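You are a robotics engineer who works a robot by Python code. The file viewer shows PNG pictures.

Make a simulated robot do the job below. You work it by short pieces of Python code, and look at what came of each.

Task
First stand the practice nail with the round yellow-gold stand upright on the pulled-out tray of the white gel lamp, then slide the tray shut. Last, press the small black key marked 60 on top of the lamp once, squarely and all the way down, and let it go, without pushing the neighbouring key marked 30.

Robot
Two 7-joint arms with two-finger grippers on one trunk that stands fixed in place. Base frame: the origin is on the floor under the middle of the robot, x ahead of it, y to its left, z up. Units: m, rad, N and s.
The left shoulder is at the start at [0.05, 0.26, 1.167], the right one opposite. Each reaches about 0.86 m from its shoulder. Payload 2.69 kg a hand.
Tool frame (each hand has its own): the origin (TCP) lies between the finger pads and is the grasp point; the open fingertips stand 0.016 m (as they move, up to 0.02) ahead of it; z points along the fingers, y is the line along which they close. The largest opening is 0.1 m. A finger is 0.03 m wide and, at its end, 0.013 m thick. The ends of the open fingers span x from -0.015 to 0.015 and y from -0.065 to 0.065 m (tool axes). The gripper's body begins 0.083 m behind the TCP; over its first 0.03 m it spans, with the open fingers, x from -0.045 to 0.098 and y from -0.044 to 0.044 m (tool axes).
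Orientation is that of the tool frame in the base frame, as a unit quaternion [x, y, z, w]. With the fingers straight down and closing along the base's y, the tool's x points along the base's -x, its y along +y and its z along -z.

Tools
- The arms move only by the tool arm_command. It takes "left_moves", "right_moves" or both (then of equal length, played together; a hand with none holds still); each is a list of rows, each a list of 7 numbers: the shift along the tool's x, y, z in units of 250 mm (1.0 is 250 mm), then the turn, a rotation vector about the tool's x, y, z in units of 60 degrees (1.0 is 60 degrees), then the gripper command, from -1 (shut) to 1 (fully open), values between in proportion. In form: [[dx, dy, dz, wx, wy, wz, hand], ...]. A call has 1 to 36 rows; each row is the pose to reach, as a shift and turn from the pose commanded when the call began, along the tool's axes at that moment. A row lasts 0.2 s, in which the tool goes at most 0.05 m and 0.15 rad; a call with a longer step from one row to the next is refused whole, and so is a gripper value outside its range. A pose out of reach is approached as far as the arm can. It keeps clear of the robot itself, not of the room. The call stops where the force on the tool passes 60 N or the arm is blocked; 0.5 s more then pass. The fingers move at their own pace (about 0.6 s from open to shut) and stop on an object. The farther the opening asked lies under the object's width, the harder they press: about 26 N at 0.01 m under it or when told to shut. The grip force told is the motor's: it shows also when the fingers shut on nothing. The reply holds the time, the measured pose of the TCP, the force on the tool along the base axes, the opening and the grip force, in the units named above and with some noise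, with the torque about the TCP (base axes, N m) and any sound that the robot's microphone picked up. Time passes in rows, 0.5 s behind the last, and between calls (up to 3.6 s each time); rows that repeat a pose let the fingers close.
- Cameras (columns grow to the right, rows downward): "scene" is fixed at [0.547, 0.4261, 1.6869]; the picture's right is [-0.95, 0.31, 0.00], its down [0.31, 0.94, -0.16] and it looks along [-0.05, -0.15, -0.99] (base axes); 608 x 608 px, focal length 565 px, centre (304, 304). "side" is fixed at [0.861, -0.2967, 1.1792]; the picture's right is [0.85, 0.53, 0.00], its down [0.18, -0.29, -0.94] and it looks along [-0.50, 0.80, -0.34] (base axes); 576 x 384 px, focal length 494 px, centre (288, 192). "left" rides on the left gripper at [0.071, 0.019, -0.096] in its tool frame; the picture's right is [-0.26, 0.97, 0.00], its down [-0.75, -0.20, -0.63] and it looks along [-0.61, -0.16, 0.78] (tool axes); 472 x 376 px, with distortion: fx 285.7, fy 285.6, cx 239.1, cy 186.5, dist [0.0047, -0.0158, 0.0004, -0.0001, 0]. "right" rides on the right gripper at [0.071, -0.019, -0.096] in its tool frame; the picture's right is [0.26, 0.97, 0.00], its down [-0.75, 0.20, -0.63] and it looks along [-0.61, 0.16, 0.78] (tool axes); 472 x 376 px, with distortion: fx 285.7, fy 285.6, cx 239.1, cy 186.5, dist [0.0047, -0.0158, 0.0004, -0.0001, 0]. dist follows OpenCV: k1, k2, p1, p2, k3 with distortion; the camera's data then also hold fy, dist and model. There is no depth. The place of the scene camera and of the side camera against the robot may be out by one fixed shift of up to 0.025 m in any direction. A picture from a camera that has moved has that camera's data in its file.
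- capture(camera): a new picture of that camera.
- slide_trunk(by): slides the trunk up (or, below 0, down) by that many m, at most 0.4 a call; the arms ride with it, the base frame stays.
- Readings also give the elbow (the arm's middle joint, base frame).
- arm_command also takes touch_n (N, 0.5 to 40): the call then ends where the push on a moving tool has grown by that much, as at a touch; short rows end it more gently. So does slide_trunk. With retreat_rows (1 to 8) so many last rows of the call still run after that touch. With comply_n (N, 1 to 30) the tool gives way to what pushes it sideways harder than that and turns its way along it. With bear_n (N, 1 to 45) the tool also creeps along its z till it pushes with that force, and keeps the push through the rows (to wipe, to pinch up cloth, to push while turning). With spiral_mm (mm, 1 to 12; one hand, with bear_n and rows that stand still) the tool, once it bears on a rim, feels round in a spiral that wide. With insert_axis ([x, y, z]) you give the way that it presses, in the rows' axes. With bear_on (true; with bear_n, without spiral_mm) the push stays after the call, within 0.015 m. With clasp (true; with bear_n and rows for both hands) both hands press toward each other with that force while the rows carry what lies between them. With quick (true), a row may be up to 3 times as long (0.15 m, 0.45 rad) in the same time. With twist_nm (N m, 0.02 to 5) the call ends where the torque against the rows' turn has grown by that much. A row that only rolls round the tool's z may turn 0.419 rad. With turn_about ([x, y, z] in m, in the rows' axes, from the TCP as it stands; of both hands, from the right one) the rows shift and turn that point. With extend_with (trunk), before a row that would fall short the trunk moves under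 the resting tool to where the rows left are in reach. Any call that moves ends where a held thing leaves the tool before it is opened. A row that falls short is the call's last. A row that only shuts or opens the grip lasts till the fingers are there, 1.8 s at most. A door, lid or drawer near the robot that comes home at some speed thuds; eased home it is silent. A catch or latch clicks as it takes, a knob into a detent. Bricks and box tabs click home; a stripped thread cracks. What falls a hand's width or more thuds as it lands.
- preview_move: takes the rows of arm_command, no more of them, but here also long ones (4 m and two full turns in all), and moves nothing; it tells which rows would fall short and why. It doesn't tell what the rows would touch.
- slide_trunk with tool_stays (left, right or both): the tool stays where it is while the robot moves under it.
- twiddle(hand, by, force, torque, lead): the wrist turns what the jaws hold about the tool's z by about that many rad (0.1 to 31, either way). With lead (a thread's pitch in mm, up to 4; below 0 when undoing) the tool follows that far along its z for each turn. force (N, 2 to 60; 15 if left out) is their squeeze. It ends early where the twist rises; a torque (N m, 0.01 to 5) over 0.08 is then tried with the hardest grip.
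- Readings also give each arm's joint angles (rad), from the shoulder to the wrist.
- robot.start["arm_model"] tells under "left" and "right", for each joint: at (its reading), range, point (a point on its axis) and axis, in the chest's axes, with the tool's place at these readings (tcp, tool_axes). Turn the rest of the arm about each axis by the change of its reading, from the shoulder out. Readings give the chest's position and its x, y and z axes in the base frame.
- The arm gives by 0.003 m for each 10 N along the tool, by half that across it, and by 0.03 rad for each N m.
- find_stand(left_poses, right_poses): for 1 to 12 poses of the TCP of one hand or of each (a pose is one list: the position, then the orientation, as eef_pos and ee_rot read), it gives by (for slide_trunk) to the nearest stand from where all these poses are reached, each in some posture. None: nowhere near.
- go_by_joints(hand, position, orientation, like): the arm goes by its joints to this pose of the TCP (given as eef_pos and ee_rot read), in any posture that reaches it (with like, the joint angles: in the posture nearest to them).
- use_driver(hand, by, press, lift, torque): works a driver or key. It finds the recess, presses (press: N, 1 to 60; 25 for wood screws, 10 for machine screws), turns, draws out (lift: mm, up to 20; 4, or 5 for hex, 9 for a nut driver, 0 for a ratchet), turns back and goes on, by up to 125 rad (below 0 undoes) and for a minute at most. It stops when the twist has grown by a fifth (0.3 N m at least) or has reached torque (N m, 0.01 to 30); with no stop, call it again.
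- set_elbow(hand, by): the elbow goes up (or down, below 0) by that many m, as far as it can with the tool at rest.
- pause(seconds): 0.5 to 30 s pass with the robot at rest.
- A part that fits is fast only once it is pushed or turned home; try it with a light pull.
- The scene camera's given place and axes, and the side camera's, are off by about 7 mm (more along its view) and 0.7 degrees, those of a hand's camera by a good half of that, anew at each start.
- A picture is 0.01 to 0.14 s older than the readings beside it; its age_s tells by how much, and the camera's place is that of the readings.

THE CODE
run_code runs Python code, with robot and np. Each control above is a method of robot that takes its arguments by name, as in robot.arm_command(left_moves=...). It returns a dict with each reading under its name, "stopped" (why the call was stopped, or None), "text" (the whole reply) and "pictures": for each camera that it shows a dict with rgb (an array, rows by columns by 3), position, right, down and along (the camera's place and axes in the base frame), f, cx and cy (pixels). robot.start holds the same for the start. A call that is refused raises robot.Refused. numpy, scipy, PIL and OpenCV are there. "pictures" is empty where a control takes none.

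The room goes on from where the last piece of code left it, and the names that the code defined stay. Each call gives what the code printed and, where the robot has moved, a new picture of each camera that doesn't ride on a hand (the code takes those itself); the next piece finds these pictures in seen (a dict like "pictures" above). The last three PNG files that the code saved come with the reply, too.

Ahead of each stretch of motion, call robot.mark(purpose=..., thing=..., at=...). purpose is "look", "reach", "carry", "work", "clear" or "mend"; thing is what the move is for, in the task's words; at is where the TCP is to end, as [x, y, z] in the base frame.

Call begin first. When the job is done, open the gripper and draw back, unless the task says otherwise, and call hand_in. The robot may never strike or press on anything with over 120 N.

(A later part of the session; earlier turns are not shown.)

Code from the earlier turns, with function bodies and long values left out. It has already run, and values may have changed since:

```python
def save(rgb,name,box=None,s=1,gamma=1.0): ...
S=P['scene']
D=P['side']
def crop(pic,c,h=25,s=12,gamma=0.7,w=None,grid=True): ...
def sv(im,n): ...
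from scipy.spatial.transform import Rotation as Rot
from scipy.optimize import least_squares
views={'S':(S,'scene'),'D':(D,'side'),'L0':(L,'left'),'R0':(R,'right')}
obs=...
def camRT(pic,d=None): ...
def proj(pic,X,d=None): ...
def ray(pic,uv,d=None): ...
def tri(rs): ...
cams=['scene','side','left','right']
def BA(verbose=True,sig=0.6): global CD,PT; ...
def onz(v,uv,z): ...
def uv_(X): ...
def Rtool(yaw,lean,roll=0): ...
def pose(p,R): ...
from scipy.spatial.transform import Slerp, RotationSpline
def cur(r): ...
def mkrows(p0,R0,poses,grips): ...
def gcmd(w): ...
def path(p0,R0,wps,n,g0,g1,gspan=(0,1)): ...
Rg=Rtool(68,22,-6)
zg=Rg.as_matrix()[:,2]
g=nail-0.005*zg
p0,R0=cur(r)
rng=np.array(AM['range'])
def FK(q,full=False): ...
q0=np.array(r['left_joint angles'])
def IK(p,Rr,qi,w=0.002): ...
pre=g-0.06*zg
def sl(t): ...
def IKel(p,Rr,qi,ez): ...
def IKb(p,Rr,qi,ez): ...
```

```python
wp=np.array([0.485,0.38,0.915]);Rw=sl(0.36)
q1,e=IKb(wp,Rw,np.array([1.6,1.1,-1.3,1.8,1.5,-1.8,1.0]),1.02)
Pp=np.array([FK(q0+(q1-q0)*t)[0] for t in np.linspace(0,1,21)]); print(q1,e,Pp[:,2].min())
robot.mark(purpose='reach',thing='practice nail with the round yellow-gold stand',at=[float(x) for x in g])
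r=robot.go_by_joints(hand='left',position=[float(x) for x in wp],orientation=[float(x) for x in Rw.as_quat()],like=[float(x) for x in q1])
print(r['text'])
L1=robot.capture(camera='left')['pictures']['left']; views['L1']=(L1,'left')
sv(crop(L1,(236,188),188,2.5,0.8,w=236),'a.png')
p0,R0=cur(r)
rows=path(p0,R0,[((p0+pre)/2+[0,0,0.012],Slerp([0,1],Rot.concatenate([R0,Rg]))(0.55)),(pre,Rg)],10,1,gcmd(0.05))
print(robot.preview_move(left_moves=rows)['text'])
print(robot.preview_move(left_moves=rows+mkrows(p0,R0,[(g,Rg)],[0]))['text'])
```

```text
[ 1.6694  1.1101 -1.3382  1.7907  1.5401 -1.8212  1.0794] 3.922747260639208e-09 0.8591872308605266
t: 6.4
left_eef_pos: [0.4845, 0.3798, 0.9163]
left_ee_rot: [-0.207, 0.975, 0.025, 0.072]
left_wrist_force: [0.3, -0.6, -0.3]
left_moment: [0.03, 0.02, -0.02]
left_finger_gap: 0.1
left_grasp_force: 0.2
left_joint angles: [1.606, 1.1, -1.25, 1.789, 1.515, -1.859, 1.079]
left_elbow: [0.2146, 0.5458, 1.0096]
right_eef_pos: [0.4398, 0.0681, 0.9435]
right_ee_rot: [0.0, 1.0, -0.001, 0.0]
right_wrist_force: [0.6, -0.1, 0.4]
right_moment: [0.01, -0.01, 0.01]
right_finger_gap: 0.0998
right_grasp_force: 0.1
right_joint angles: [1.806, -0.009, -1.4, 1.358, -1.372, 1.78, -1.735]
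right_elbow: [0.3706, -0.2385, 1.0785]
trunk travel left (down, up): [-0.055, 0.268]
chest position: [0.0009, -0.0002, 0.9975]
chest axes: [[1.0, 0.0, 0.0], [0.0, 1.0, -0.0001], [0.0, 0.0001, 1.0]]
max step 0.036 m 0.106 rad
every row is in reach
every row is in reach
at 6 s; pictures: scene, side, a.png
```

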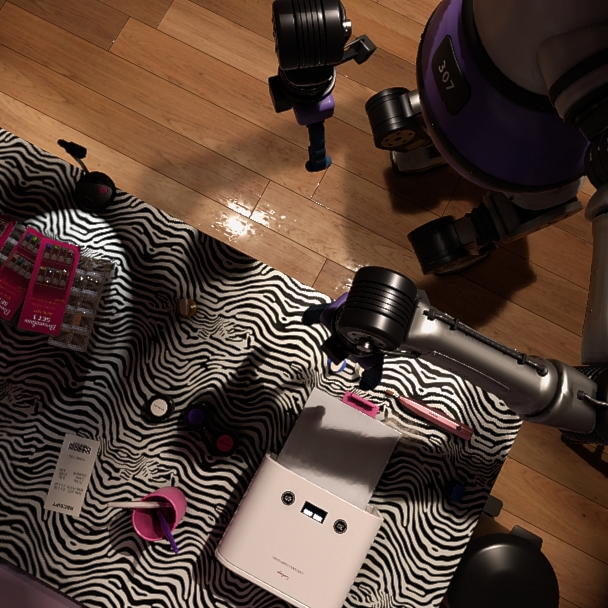

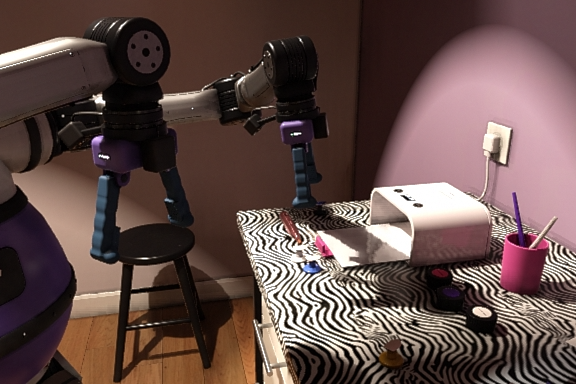

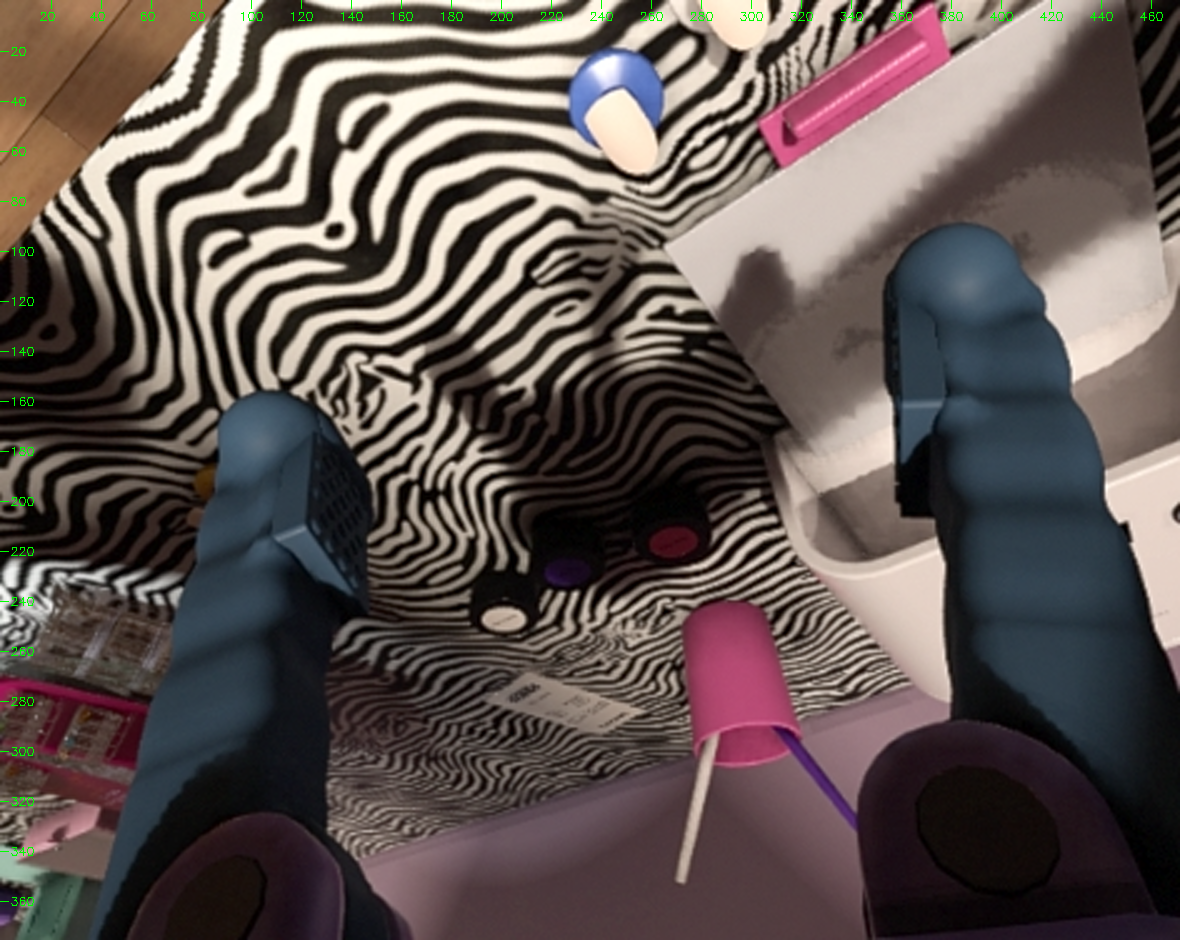

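```python
r=robot.arm_command(left_moves=rows)
print(r['text'])
L2=robot.capture(camera='left')['pictures']['left']; views['L2']=(L2,'left')
print(pre,Rg.as_quat())
c=proj(L2,PT['gold_nail'],CD['left']); print(c,proj(L2,PT['gold_base'],CD['left']))
sv(crop(L2,(236,188),188,2.5,0.6,w=236),'a.png')
sv(crop(L2,c+[0,-8],45,11,0.5),'b.png')
sv(crop(L1,(305,55),55,6,0.9,w=90),'c.png')
```

```text
t: 8.7
left_eef_pos: [0.684, 0.2126, 0.8289]
left_ee_rot: [-0.539, 0.819, 0.064, 0.186]
left_wrist_force: [0.5, -0.2, -0.3]
left_moment: [-0.01, 0.01, -0.06]
left_finger_gap: 0.05
left_grasp_force: 0.0
left_joint angles: [1.548, 0.276, -1.447, 0.941, 1.087, -1.651, 1.792]
left_elbow: [0.374, 0.3317, 0.9933]
right_eef_pos: [0.4399, 0.0681, 0.9435]
right_ee_rot: [0.0, 1.0, -0.001, 0.0]
right_wrist_force: [0.4, 0.0, 0.3]
right_moment: [0.02, 0.0, -0.02]
right_finger_gap: 0.0998
right_grasp_force: 0.0
right_joint angles: [1.805, -0.009, -1.401, 1.36, -1.372, 1.78, -1.733]
right_elbow: [0.3706, -0.2385, 1.0785]
left joints allow a turn about the tool's z of: [4.712, -1.222]
trunk travel left (down, up): [-0.055, 0.268]
chest position: [-0.0005, 0.0009, 0.9984]
chest axes: [[1.0, 0.0, -0.0001], [0.0, 1.0, 0.0], [0.0001, 0.0, 1.0]]
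[0.6846 0.2136 0.8314] [-0.5399  0.8183  0.064   0.1867]
[240.1797 115.2147] [238.3687  86.9964]
at 9 s; pictures: scene, side, a.png, b.png, c.png
```

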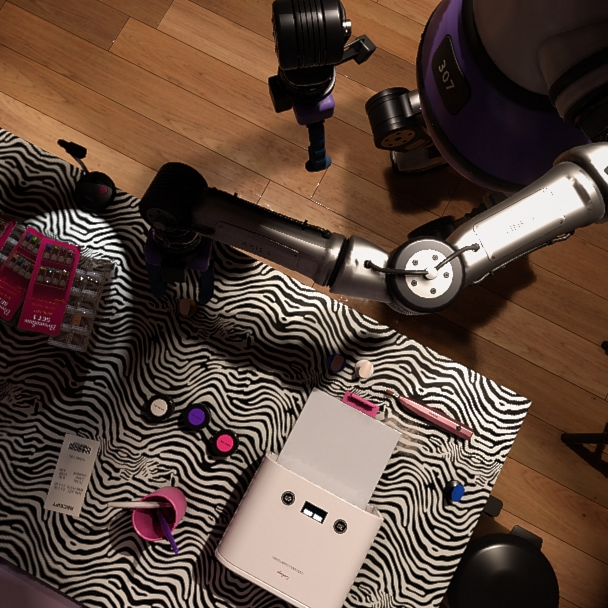

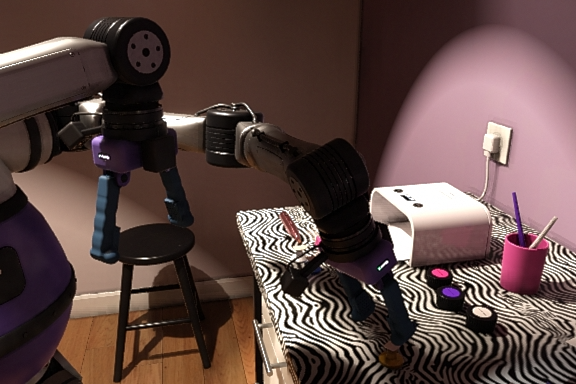

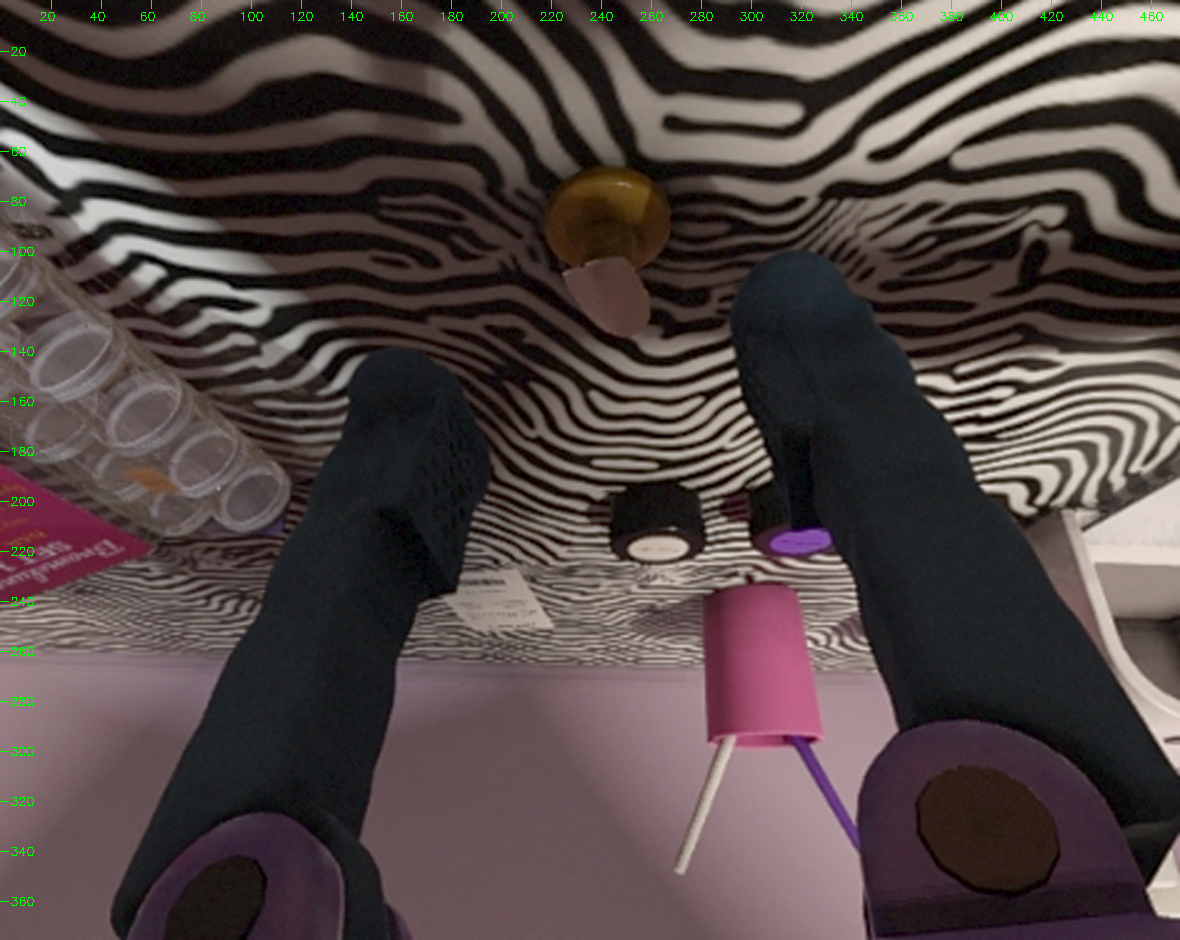

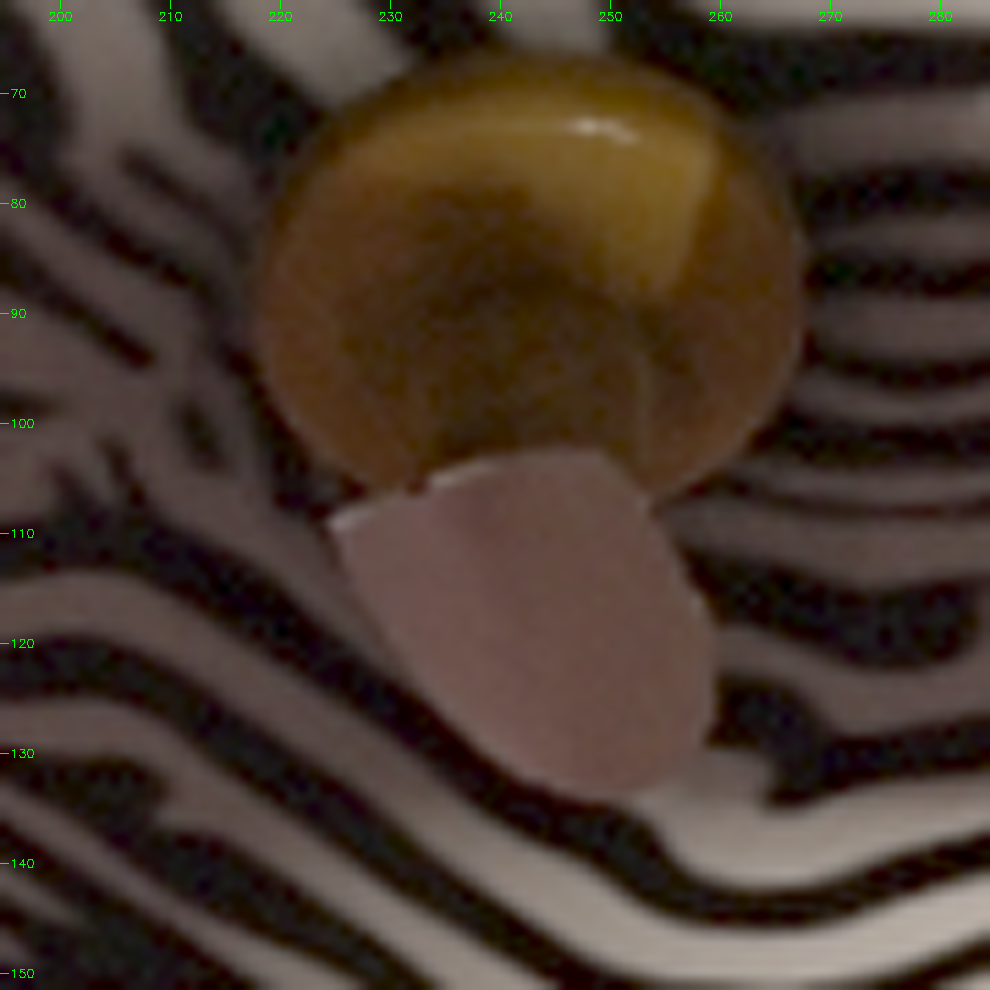

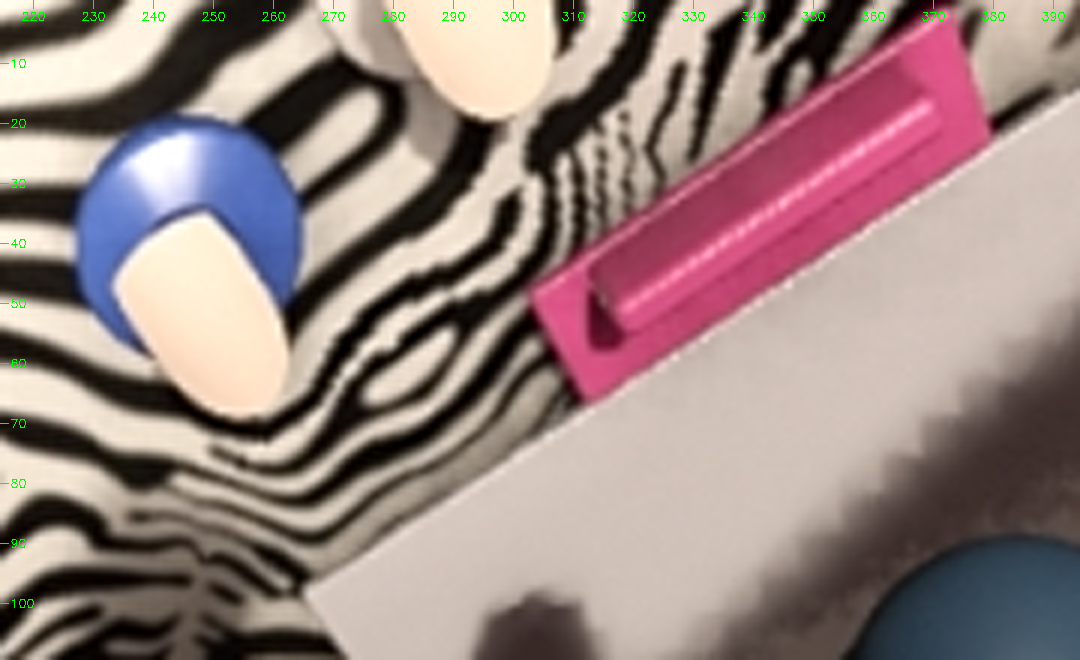

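```python
sv(np.vstack([np.hstack([crop(L1,(110,180),32,9,0.6),crop(L1,(384,115),32,9,0.6)]),np.hstack([crop(L2,(164,162),32,9,0.45),crop(L2,(320,126),32,9,0.45)])]),'a.png')
sv(np.vstack([crop(L1,(235,225),30,9,0.5,w=55),crop(L2,(290,212),25,9,0.6,w=55)]),'b.png')
sv(crop(seen['side'],(385,325),55,9,0.6),'c.png')
```

```text
at 9 s; pictures: a.png, b.png, c.png
```

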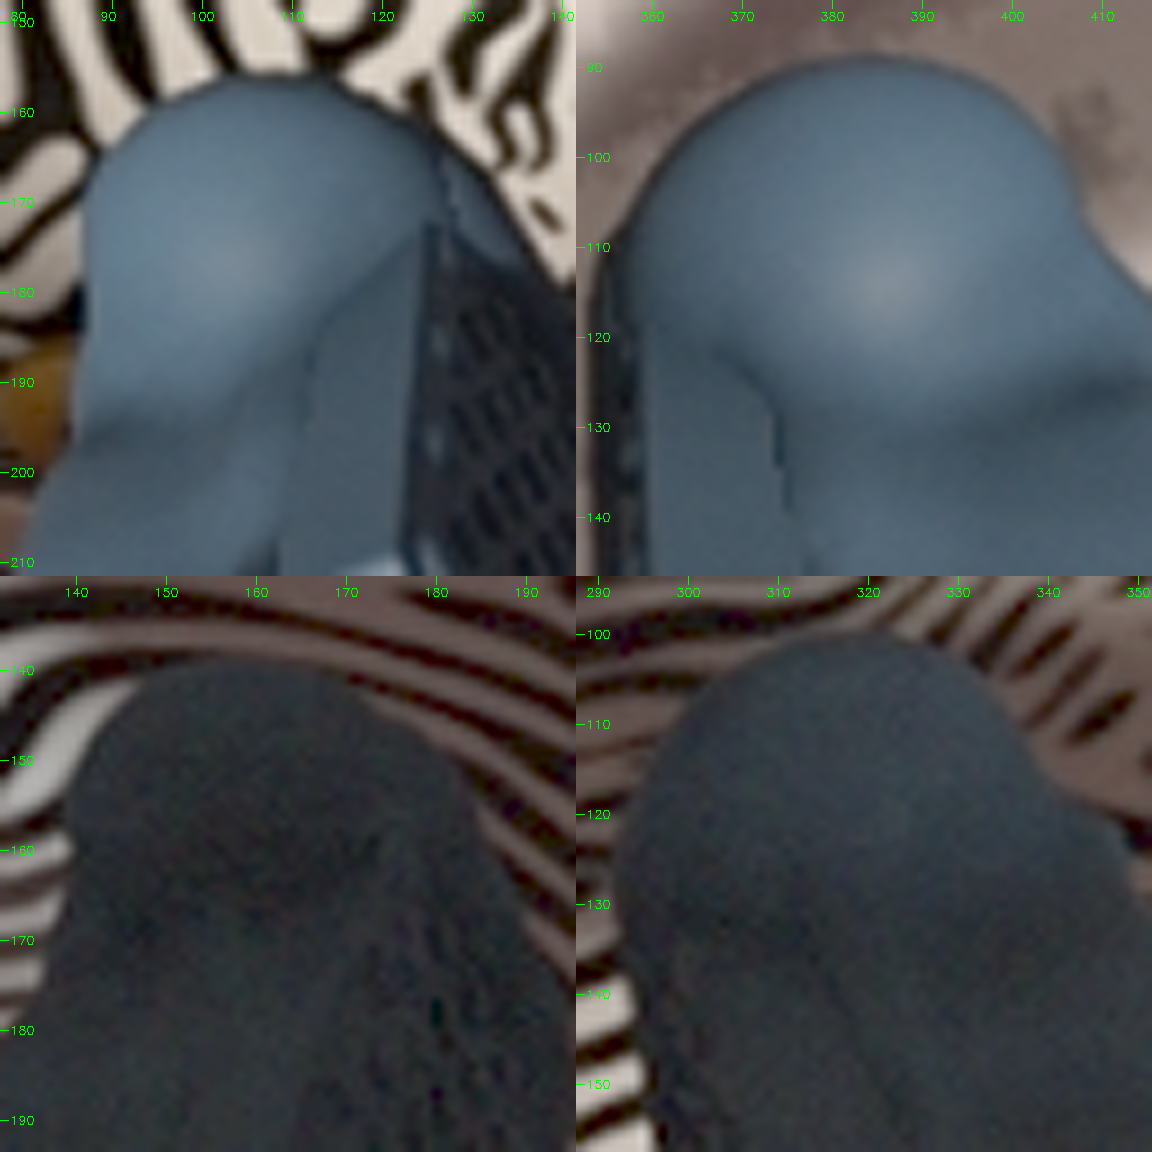

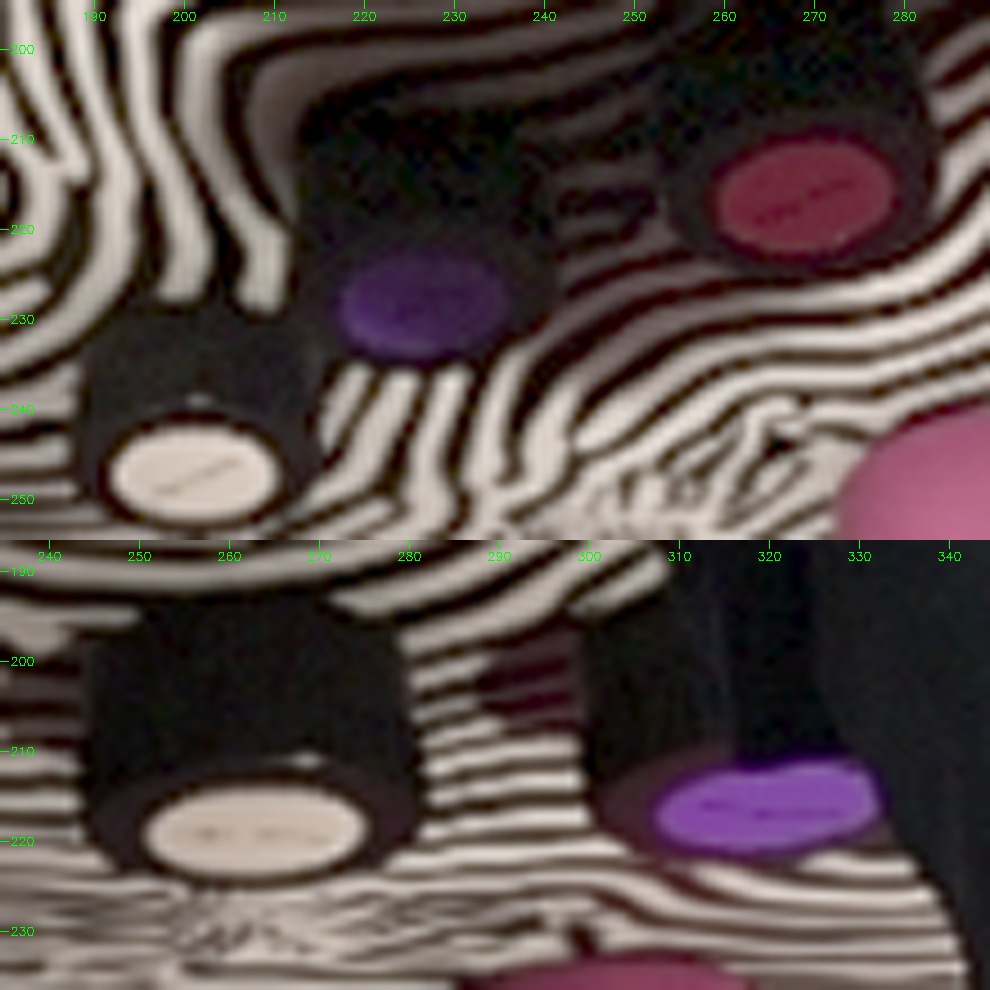

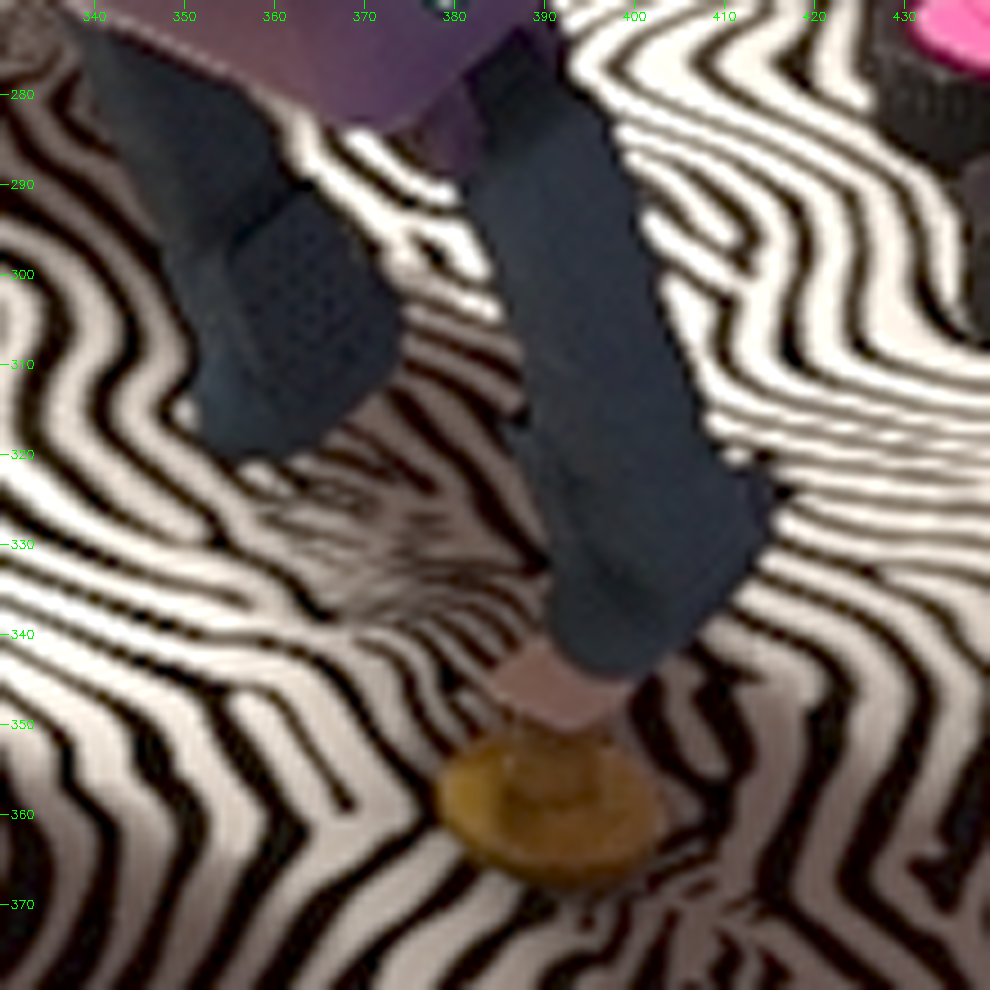

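```python
obs['gold_base']['L2']=(242.5,87.7); obs['gold_nail']['L2']=(243,118)
obs['blue_base']['L1']=(246,39.3); obs['blue_nail']['L1']=(248.7,52)
obs['pot_w'].update(L1=(201,247.2),L2=(263,218.7)); obs['pot_p'].update(L1=(226.4,228.3),L2=(320,216)); obs['pot_k']['L1']=(269,216)
obs['tray_c1']['L1']=(265.3,98); obs['tab_c1']['L1']=(302.5,47.5); obs['tab_c3']['L1']=(312.3,66.7); obs['tab_c4']['L1']=(379.7,22.3); obs['tab_c2']['L1']=(371.7,0.5)
obs['fin1']['L1']=(319,53.3); obs['fin2']['L1']=(370,19.3)
obs['fin1']['L0']=(247.5,115); 
TP={'L2':cur(r)}
# tool-frame camera of L2 (nominal mount)
pL2,RL2=TP['L2']
tipobs=[('L2',0,-1,(107,175)),('L2',0,1,(382.5,113)),('L2',1,-1,(159.5,158.5)),('L2',1,1,(317,122)),('D',1,1,(357,314.5)),('D',1,-1,(397.5,338))]
def BA(verbose=True,sig=0.7,show=None):
    global CD,PT,TIP
    names=list(obs)
    X0=[tri([ray(views[v][0],uv) for v,uv in obs[n].items()]) for n in names]
    hv=[v for v in views if views[v][1]=='left']
    n0=27+5+6*len(hv)
    t0=np.array([0.0075,0.0575,0.0085,0.0325,0.012])
    def unpack(x):
        sh=x[24:27]; cd={c:x[6*i:6*i+6].copy() for i,c in enumerate(cams)}
        for c,pic in (('scene',S),('side',D)):
            cd[c][:3]+=camRT(pic)[0].T@sh
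        for j,v in enumerate(hv): cd[v]=cd['left']+x[32+6*j:38+6*j]
        return cd,x[n0:].reshape(-1,3)
    def res(x):
        cd,X=unpack(x); r_=[]
        for n,Xn in zip(names,X):
            for v,uv in obs[n].items():
                r_+=list((proj(views[v][0],Xn,cd.get(v,cd[views[v][1]]))-uv)/sig)
        t=x[27:32]
        for v,k,sg,uv in tipobs:
            Xt=pL2+RL2.apply([t[0],sg*t[1+2*k],t[2+2*k]])
            r_+=list((proj(views[v][0],Xt,cd[views[v][1]])-uv)/1.0)
        r_+=list((t-t0)/0.0012)
        for i,c in enumerate(cams):
            k=1 if i<2 else 0.55
            r_+=list(x[6*i:6*i+3]/(k*np.array([0.004,0.004,0.006])))+list(x[6*i+3:6*i+6]/(k*0.007))
        r_+=list(x[24:27]/0.012)
        r_+=list(x[32:n0]/np.tile([.0005]*3+[.002]*3,len(hv)))
        return np.array(r_)
    x0=np.r_[np.zeros(n0),np.ravel(X0)]; x0[27:32]=t0
    s=least_squares(res,x0,loss='soft_l1',x_scale=0.01)
    CD,X=unpack(s.x); PT=dict(zip(names,X)); TIP=s.x[27:32]
    cov=np.linalg.inv(s.jac.T@s.jac); sd=np.sqrt(np.diag(cov))[n0:].reshape(-1,3)
    if verbose:
        print('shift',s.x[24:27],'tip',TIP)
        for c in cams: print(c,CD[c])
        for v,k,sg,uv in tipobs: print('tip',v,k,sg,proj(views[v][0],pL2+RL2.apply([TIP[0],sg*TIP[1+2*k],TIP[2+2*k]]),CD[views[v][1]])-uv)
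        for n,e in zip(names,sd):
            if show is None or n in show: print(n,PT[n],'sd',e,{v:np.round(proj(views[v][0],PT[n],CD.get(v,CD[views[v][1]]))-uv,1).tolist() for v,uv in obs[n].items()})
BA()
def onz(v,uv,z):
    p,d=ray(views[v][0],uv,CD.get(v,CD[views[v][1]])); return p+d*(z-p[2])/d[2]
zn=PT['gold_nail'][2]
for uv in ((224.5,109),(249.5,103),(232,123),(259,117),(249,134.3)): print(uv,onz('L2',uv,zn-0.002))
```

```text
shift [0.0035 0.0012 0.0007] tip [0.0082 0.0588 0.008  0.0349 0.0124]
scene [-0.0044  0.0027  0.0015  0.0002 -0.0049 -0.012 ]
side [ 0.0028 -0.0019 -0.0005  0.      0.0074 -0.    ]
left [-0.      0.0007  0.0013 -0.0006 -0.001  -0.002 ]
right [ 0.0015 -0.0003 -0.0004  0.0002  0.0028 -0.0006]
tip L2 0 -1 [0.7357 0.4723]
tip L2 0 1 [ 0.0366 -0.4617]
tip L2 1 -1 [-0.3427  0.0322]
tip L2 1 1 [-0.3075 -0.0581]
tip D 1 1 [ 0.752  -0.0735]
tip D 1 -1 [-0.4657 -0.5878]
gold_base [0.6978 0.2335 0.7531] sd [0.0009 0.0013 0.0016] {'S': [-0.1, 0.2], 'D': [-0.4, -0.1], 'L0': [-0.1, -0.7], 'R0': [-0.0, -0.5], 'L2': [-0.3, 0.2]}
gold_nail [0.6984 0.2349 0.7757] sd [0.0009 0.0013 0.0015] {'S': [-0.1, 0.1], 'D': [-0.1, 0.2], 'L0': [-0.1, 0.6], 'R0': [0.4, 0.5], 'L2': [0.1, -0.2]}
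blue_base [0.4877 0.396  0.7522] sd [0.0012 0.001  0.0019] {'S': [0.2, -0.1], 'D': [-0.4, 0.3], 'L0': [0.0, 0.6], 'R0': [-0.1, -0.1], 'L1': [0.2, 0.1]}
blue_nail [0.4894 0.3968 0.773 ] sd [0.0012 0.001  0.0021] {'S': [-0.1, -0.3], 'L0': [0.1, -0.1], 'R0': [0.0, -0.1], 'L1': [0.1, 0.1]}
white_nail [0.4496 0.4202 0.774 ] sd [0.0013 0.0012 0.0022] {'S': [0.1, -0.3], 'L0': [0.3, 0.1], 'R0': [-0.0, -0.1]}
pot_w [0.7809 0.3786 0.7731] sd [0.001  0.0014 0.0016] {'S': [0.2, 0.2], 'D': [-0.0, 0.1], 'L0': [-0.2, -0.1], 'L1': [-0.0, 0.1], 'L2': [-0.1, 0.0]}
pot_p [0.7286 0.41   0.7731] sd [0.001  0.0013 0.0016] {'S': [0.0, 0.1], 'D': [0.3, -0.0], 'L0': [-0.2, -0.1], 'L1': [-0.2, 0.0], 'L2': [0.2, -0.0]}
pot_k [0.6966 0.4631 0.7725] sd [0.0012 0.0013 0.0018] {'S': [0.2, 0.1], 'D': [0.2, -0.0], 'L0': [-0.1, -0.2], 'L1': [-0.2, 0.1]}
keyA [0.6207 0.5606 0.847 ] sd [0.0013 0.0013 0.002 ] {'S': [-0.2, 0.1], 'D': [-0.1, -0.2], 'L0': [-0.2, -0.2]}
keyB [0.5614 0.6197 0.8455] sd [0.0015 0.0017 0.0026] {'S': [0.0, -0.0], 'D': [0.1, -0.0]}
tray_c1 [0.5355 0.4229 0.7567] sd [0.0012 0.0011 0.0019] {'S': [-1.0, -0.8], 'D': [-0.3, 0.2], 'L0': [0.2, -0.8], 'R0': [0.3, 0.3], 'L1': [0.2, 0.2]}
tray_c2 [0.4248 0.5353 0.7559] sd [0.0015 0.0013 0.0026] {'S': [-0.5, -0.0], 'D': [-0.0, -0.2], 'L0': [0.0, -0.3]}
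tab_c1 [0.4867 0.4436 0.7555] sd [0.0012 0.0011 0.002 ] {'S': [0.9, -0.2], 'D': [0.5, 0.3], 'L0': [-0.2, -0.3], 'R0': [0.1, -0.2], 'L1': [-0.1, 0.4]}
tab_c2 [0.4455 0.4859 0.7543] sd [0.0014 0.0012 0.0024] {'S': [-0.4, 0.1], 'L0': [-0.3, -0.2], 'L1': [0.2, 0.0]}
tab_c3 [0.4999 0.4565 0.7576] sd [0.0012 0.0011 0.002 ] {'S': [0.1, -0.4], 'D': [0.3, -0.5], 'L0': [0.4, -0.1], 'R0': [-0.3, 0.2], 'L1': [-0.1, -0.2]}
tab_c4 [0.4583 0.4987 0.7564] sd [0.0014 0.0012 0.0023] {'S': [-0.0, 0.0], 'L0': [0.0, 0.1], 'L1': [0.0, -0.1]}
fin1 [0.4826 0.4518 0.7731] sd [0.0013 0.0011 0.002 ] {'S': [0.7, 0.3], 'D': [0.1, -0.1], 'L0': [0.4, 0.5], 'L1': [-0.4, -0.2]}
fin2 [0.4535 0.4814 0.7728] sd [0.0013 0.0013 0.0023] {'S': [-0.4, 0.4], 'D': [-0.3, 0.5], 'L0': [-0.4, 2.1], 'L1': [0.4, -0.3]}
drill [0.4216 0.4672 0.7597] sd [0.0014 0.0012 0.0023] {'S': [0.2, 0.3], 'D': [0.1, 0.1], 'L0': [-0.3, 0.1]}
bluenail2 [0.3736 0.6437 0.774 ] sd [0.0021 0.002  0.0032] {'S': [0.0, -0.0], 'D': [0.1, 0.0]}
(224.5, 109) [0.7036 0.2243 0.7737]
(249.5, 103) [0.6897 0.2293 0.7737]
(232, 123) [0.7078 0.2362 0.7737]
(259, 117) [0.692  0.2419 0.7737]
(249, 134.3) [0.7062 0.2512 0.7737]
at 9 s; pictures: none, as the robot has not moved
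```

```python
Rg=Rtool(71,21,-3.5); zg=Rg.as_matrix()[:,2]
edge=np.array([0.6979,0.2340,0.7735])
g=edge-0.0075*zg
def lowest(p,Rr,w): return min((p+Rr.apply([x,s*(w/2+0.0085),0.013]))[2] for x in(-.0082,.0082) for s in(-1,1))-0.0075
print(g,lowest(g,Rg,0.036),lowest(g,Rg,0.015))
p0,R0=cur(r)
rows=path(p0,R0,[(g,Rg)],7,gcmd(0.05),gcmd(0.036))
pv=robot.preview_move(left_moves=rows)['text']; print(pv)
if 'every row' in pv:
    robot.mark(purpose='reach',thing='practice nail with the round yellow-gold stand',at=[float(x) for x in g])
    r=robot.arm_command(left_moves=rows)
    print(r['text'][:330])
    L3=robot.capture(camera='left')['pictures']['left']; views['L3']=(L3,'left')
    D3=robot.capture(camera='side')['pictures']['side']
    print(proj(L3,PT['gold_nail'],CD['left']),proj(L3,PT['gold_base'],CD['left']))
    sv(crop(L3,(240,160),80,6,0.5,w=100),'a.png')
    sv(crop(D3,(390,340),40,11,0.55),'b.png')
```

```text
[0.6966 0.2316 0.7805] 0.7564259340824969 0.7570243681590447
max step 0.010 m 0.016 rad
every row is in reach
t: 10.7
left_eef_pos: [0.697, 0.2309, 0.7835]
left_ee_rot: [-0.566, 0.804, 0.08, 0.166]
left_wrist_force: [0.3, 0.0, 1.3]
left_moment: [-0.04, -0.03, -0.02]
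left_finger_gap: 0.0357
left_grasp_force: 0.0
left_joint angles: [1.484, 0.216, -1.445, 0.754, 1.066, -1.588, 1.751]
left_elbow: [0.3759, 0.3115, 0.9739]
right_eef_pos: [0.4
[240.9949 167.8979] [238.7549 126.2906]
at 11 s; pictures: scene, side, a.png, b.png
```

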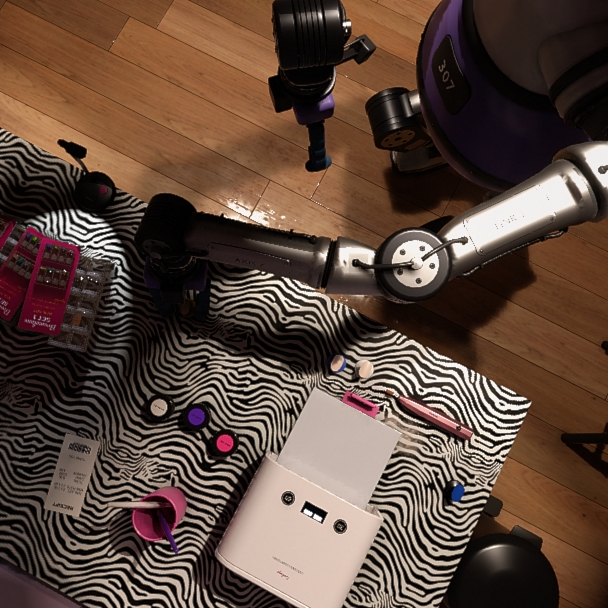

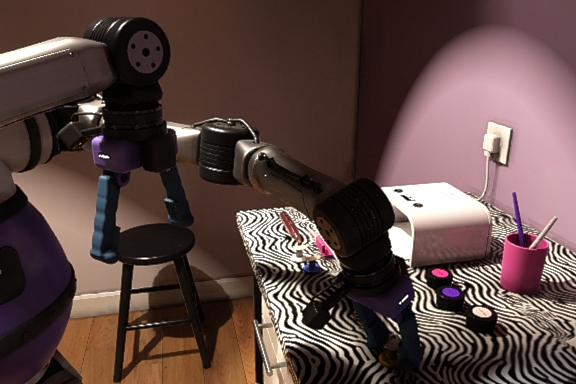

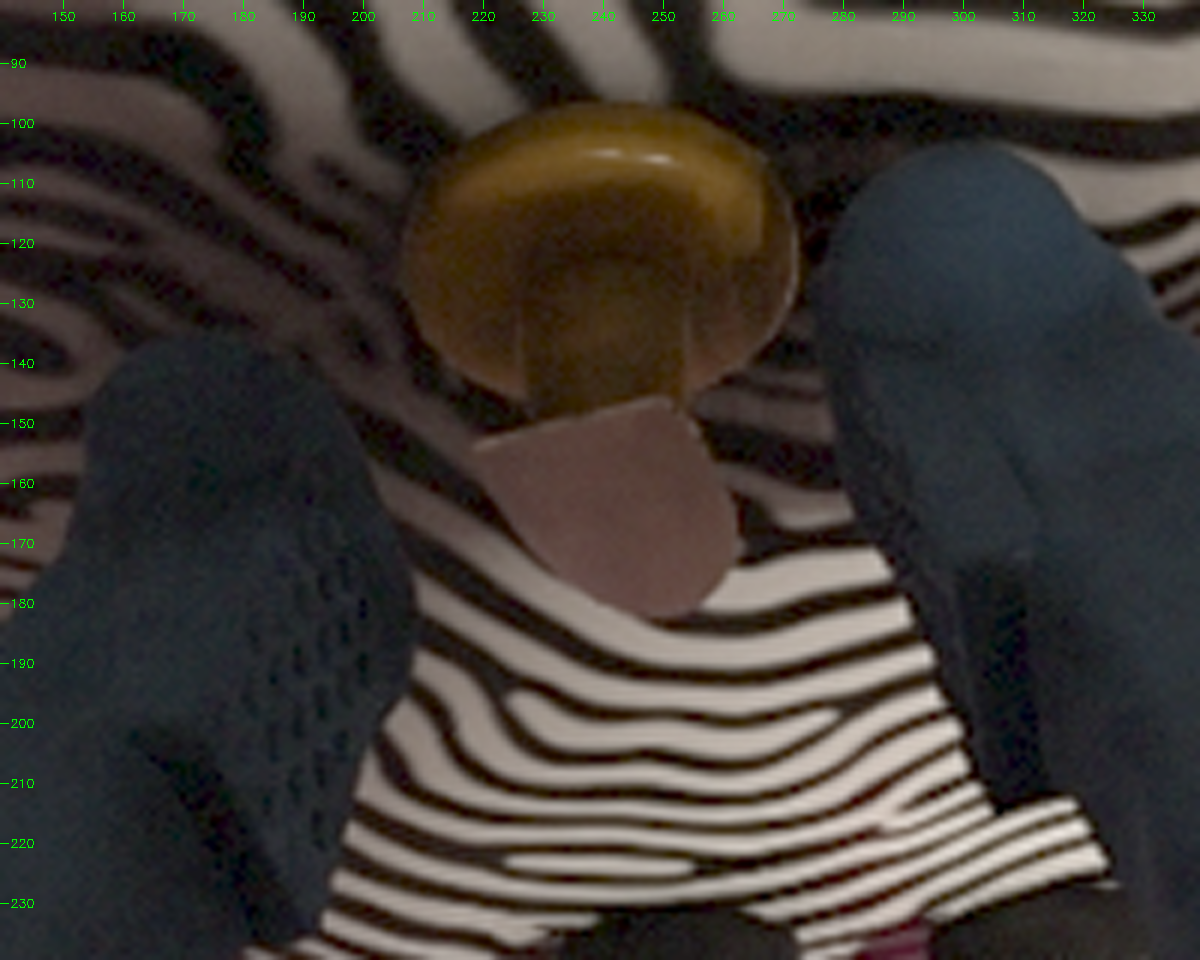

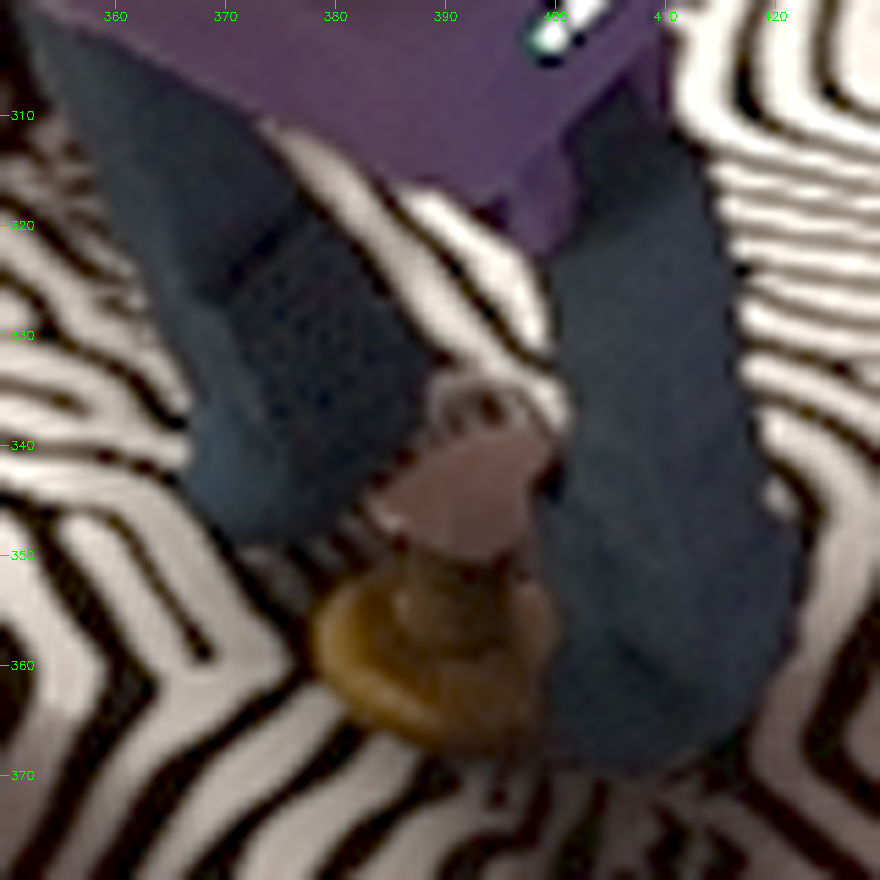

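```python
p0,R0=cur(r)
gp=np.array([0.6969,0.2315,0.7805])
ws=[0.030,0.024,0.019,0.015,0.011,0.011,0.011]
ts=[0.5,1,1,1,1,1,1]
rows=mkrows(p0,R0,[(p0+(gp-p0)*t,R0) for t in ts],[gcmd(w) for w in ws])
r=robot.arm_command(left_moves=rows)
print(r['text'][:330],r['stopped'])
L4=robot.capture(camera='left')['pictures']['left']
D4=robot.capture(camera='side')['pictures']['side']
sv(crop(L4,(240,160),80,6,0.5,w=100),'a.png')
sv(crop(D4,(390,340),40,11,0.55),'b.png')
```

```text
t: 12.3
left_eef_pos: [0.6969, 0.2317, 0.7775]
left_ee_rot: [-0.566, 0.804, 0.08, 0.166]
left_wrist_force: [0.0, -0.5, 0.2]
left_mean force: [-0.23, -0.18, 0.0]
left_moment: [0.02, -0.01, 0.01]
left_finger_gap: 0.0118
left_grasp_force: 2.4
left_joint angles: [1.478, 0.223, -1.445, 0.763, 1.063, -1.587, 1.756]
left_elbow: [0.378, None
at 12 s; pictures: scene, side, a.png, b.png
```

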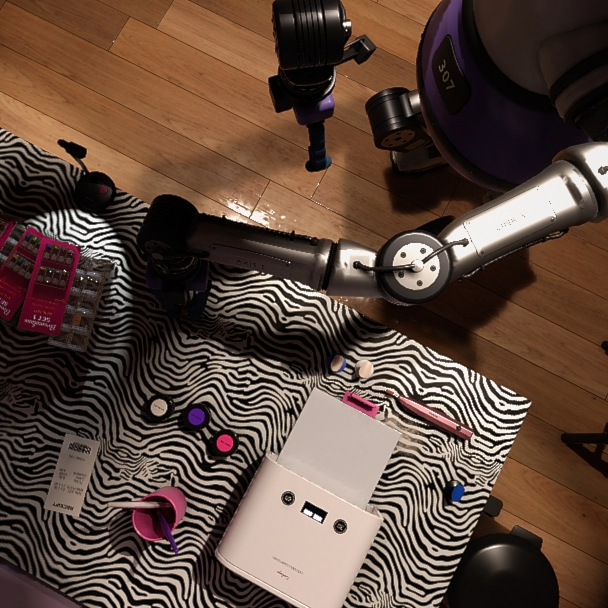

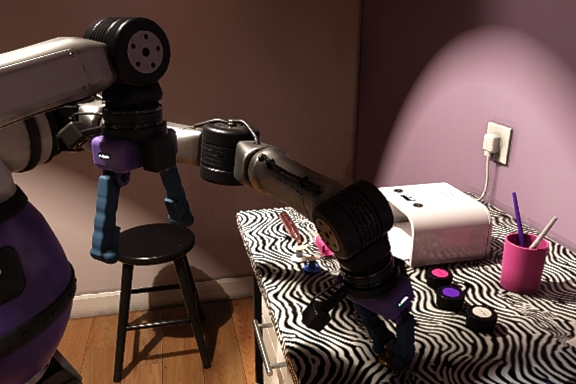

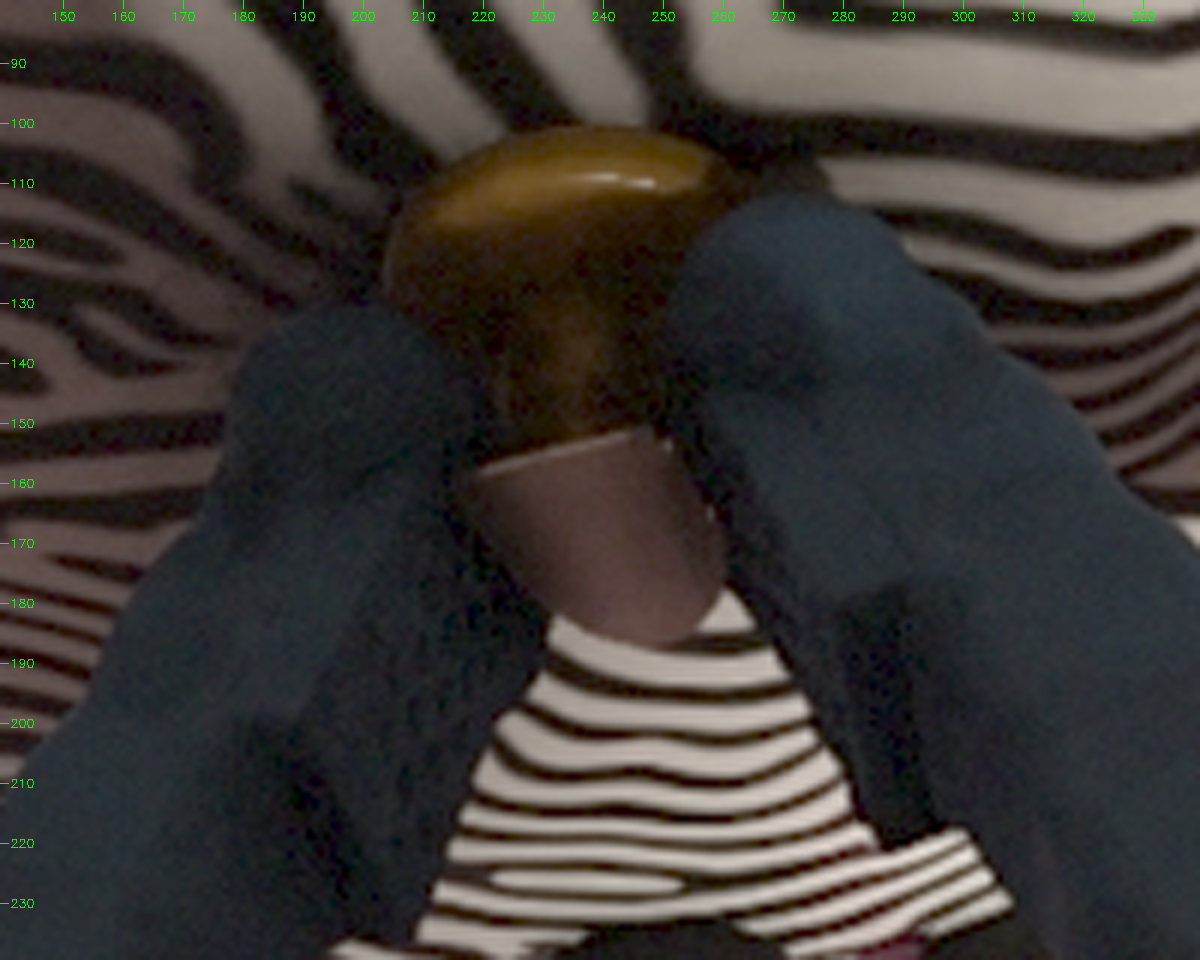

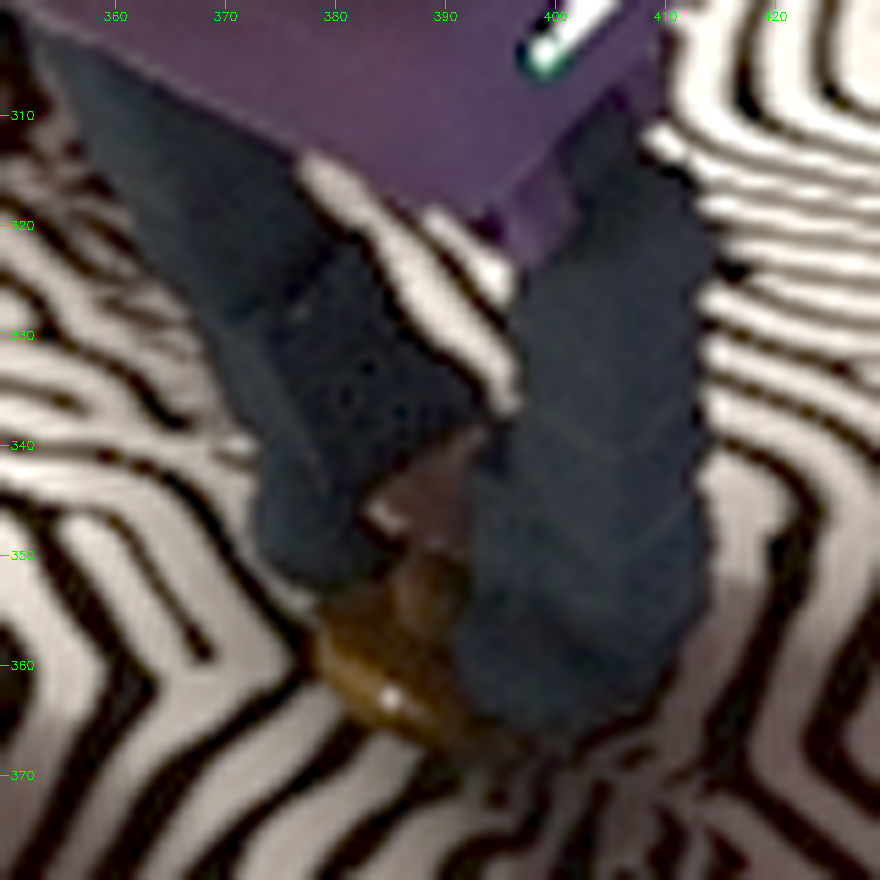

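```python
O=(PT['tray_c2']+PT['tray_c1'])/2
ang=np.radians(44.55); uu=np.array([np.cos(ang),np.sin(ang),0]); vv=np.array([-uu[1],uu[0],0])
def W(u,v,z): X=O+u*uu+v*vv; X[2]=z; return X
_,R0=cur(r); p0=np.array([0.6969,0.2316,0.780])
dyaw=Rot.from_euler('z',-26,degrees=True); Rp=dyaw*R0
off=dyaw.apply(PT['gold_base']-p0); off[2]=0
place=W(0.065,0,0.7865)-off
above=place+[0,0,0.022]
GR=gcmd(0.007)
rows=[[0,0,0,0,0,0,GR]]*2+path(p0,R0,[(p0+[-0.003,0.003,0.035],R0),((p0+place)/2+[-0.01,-0.005,0.062],Rot.from_euler('z',-13,degrees=True)*R0),(place+[0.008,-0.014,0.045],Rp),(above,Rp)],19,GR,GR)
pv=robot.preview_move(left_moves=rows)['text']; print(pv,place)
if 'every row' in pv:
    robot.mark(purpose='carry',thing='practice nail with the round yellow-gold stand',at=[float(x) for x in place])
    r=robot.arm_command(left_moves=rows)
    print(r['text'],r['stopped'])
    L5=robot.capture(camera='left')['pictures']['left']; views['L5']=(L5,'left')
    D5=robot.capture(camera='side')['pictures']['side']
    sv(crop(L5,(236,188),188,2.5,0.8,w=236),'a.png')
    sv(crop(L5,(240,160),80,6,0.6,w=100),'b.png')
    sv(crop(D5,(360,220),50,9,0.9,w=60),'c.png')
```

```text
max step 0.033 m 0.051 rad
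every row is in reach [0.5248 0.5234 0.7865]
t: 17.2
left_eef_pos: [0.5239, 0.5251, 0.8083]
left_ee_rot: [-0.37, 0.91, 0.041, 0.179]
left_wrist_force: [-0.3, -0.6, 0.5]
left_moment: [0.01, 0.0, 0.02]
left_finger_gap: 0.0118
left_grasp_force: 9.0
left_joint angles: [1.408, 1.302, -1.37, 1.656, 1.227, -1.407, 1.141]
left_elbow: [0.1573, 0.5706, 0.9852]
right_eef_pos: [0.4398, 0.068, 0.9436]
right_ee_rot: [0.0, 1.0, -0.001, 0.0]
right_wrist_force: [0.6, 0.0, 0.4]
right_moment: [-0.05, -0.01, 0.0]
right_finger_gap: 0.0998
right_grasp_force: 0.0
right_joint angles: [1.806, -0.009, -1.4, 1.358, -1.372, 1.782, -1.735]
right_elbow: [0.3706, -0.2385, 1.0785]
left joints allow a turn about the tool's z of: [4.189, -1.745]
trunk travel left (down, up): [-0.055, 0.268]
chest position: [0.0012, 0.0005, 0.9979]
chest axes: [[1.0, 0.0, 0.0], [0.0, 1.0, 0.0001], [0.0, -0.0001, 1.0]] None
at 17 s; pictures: scene, side, a.png, b.png, c.png
```

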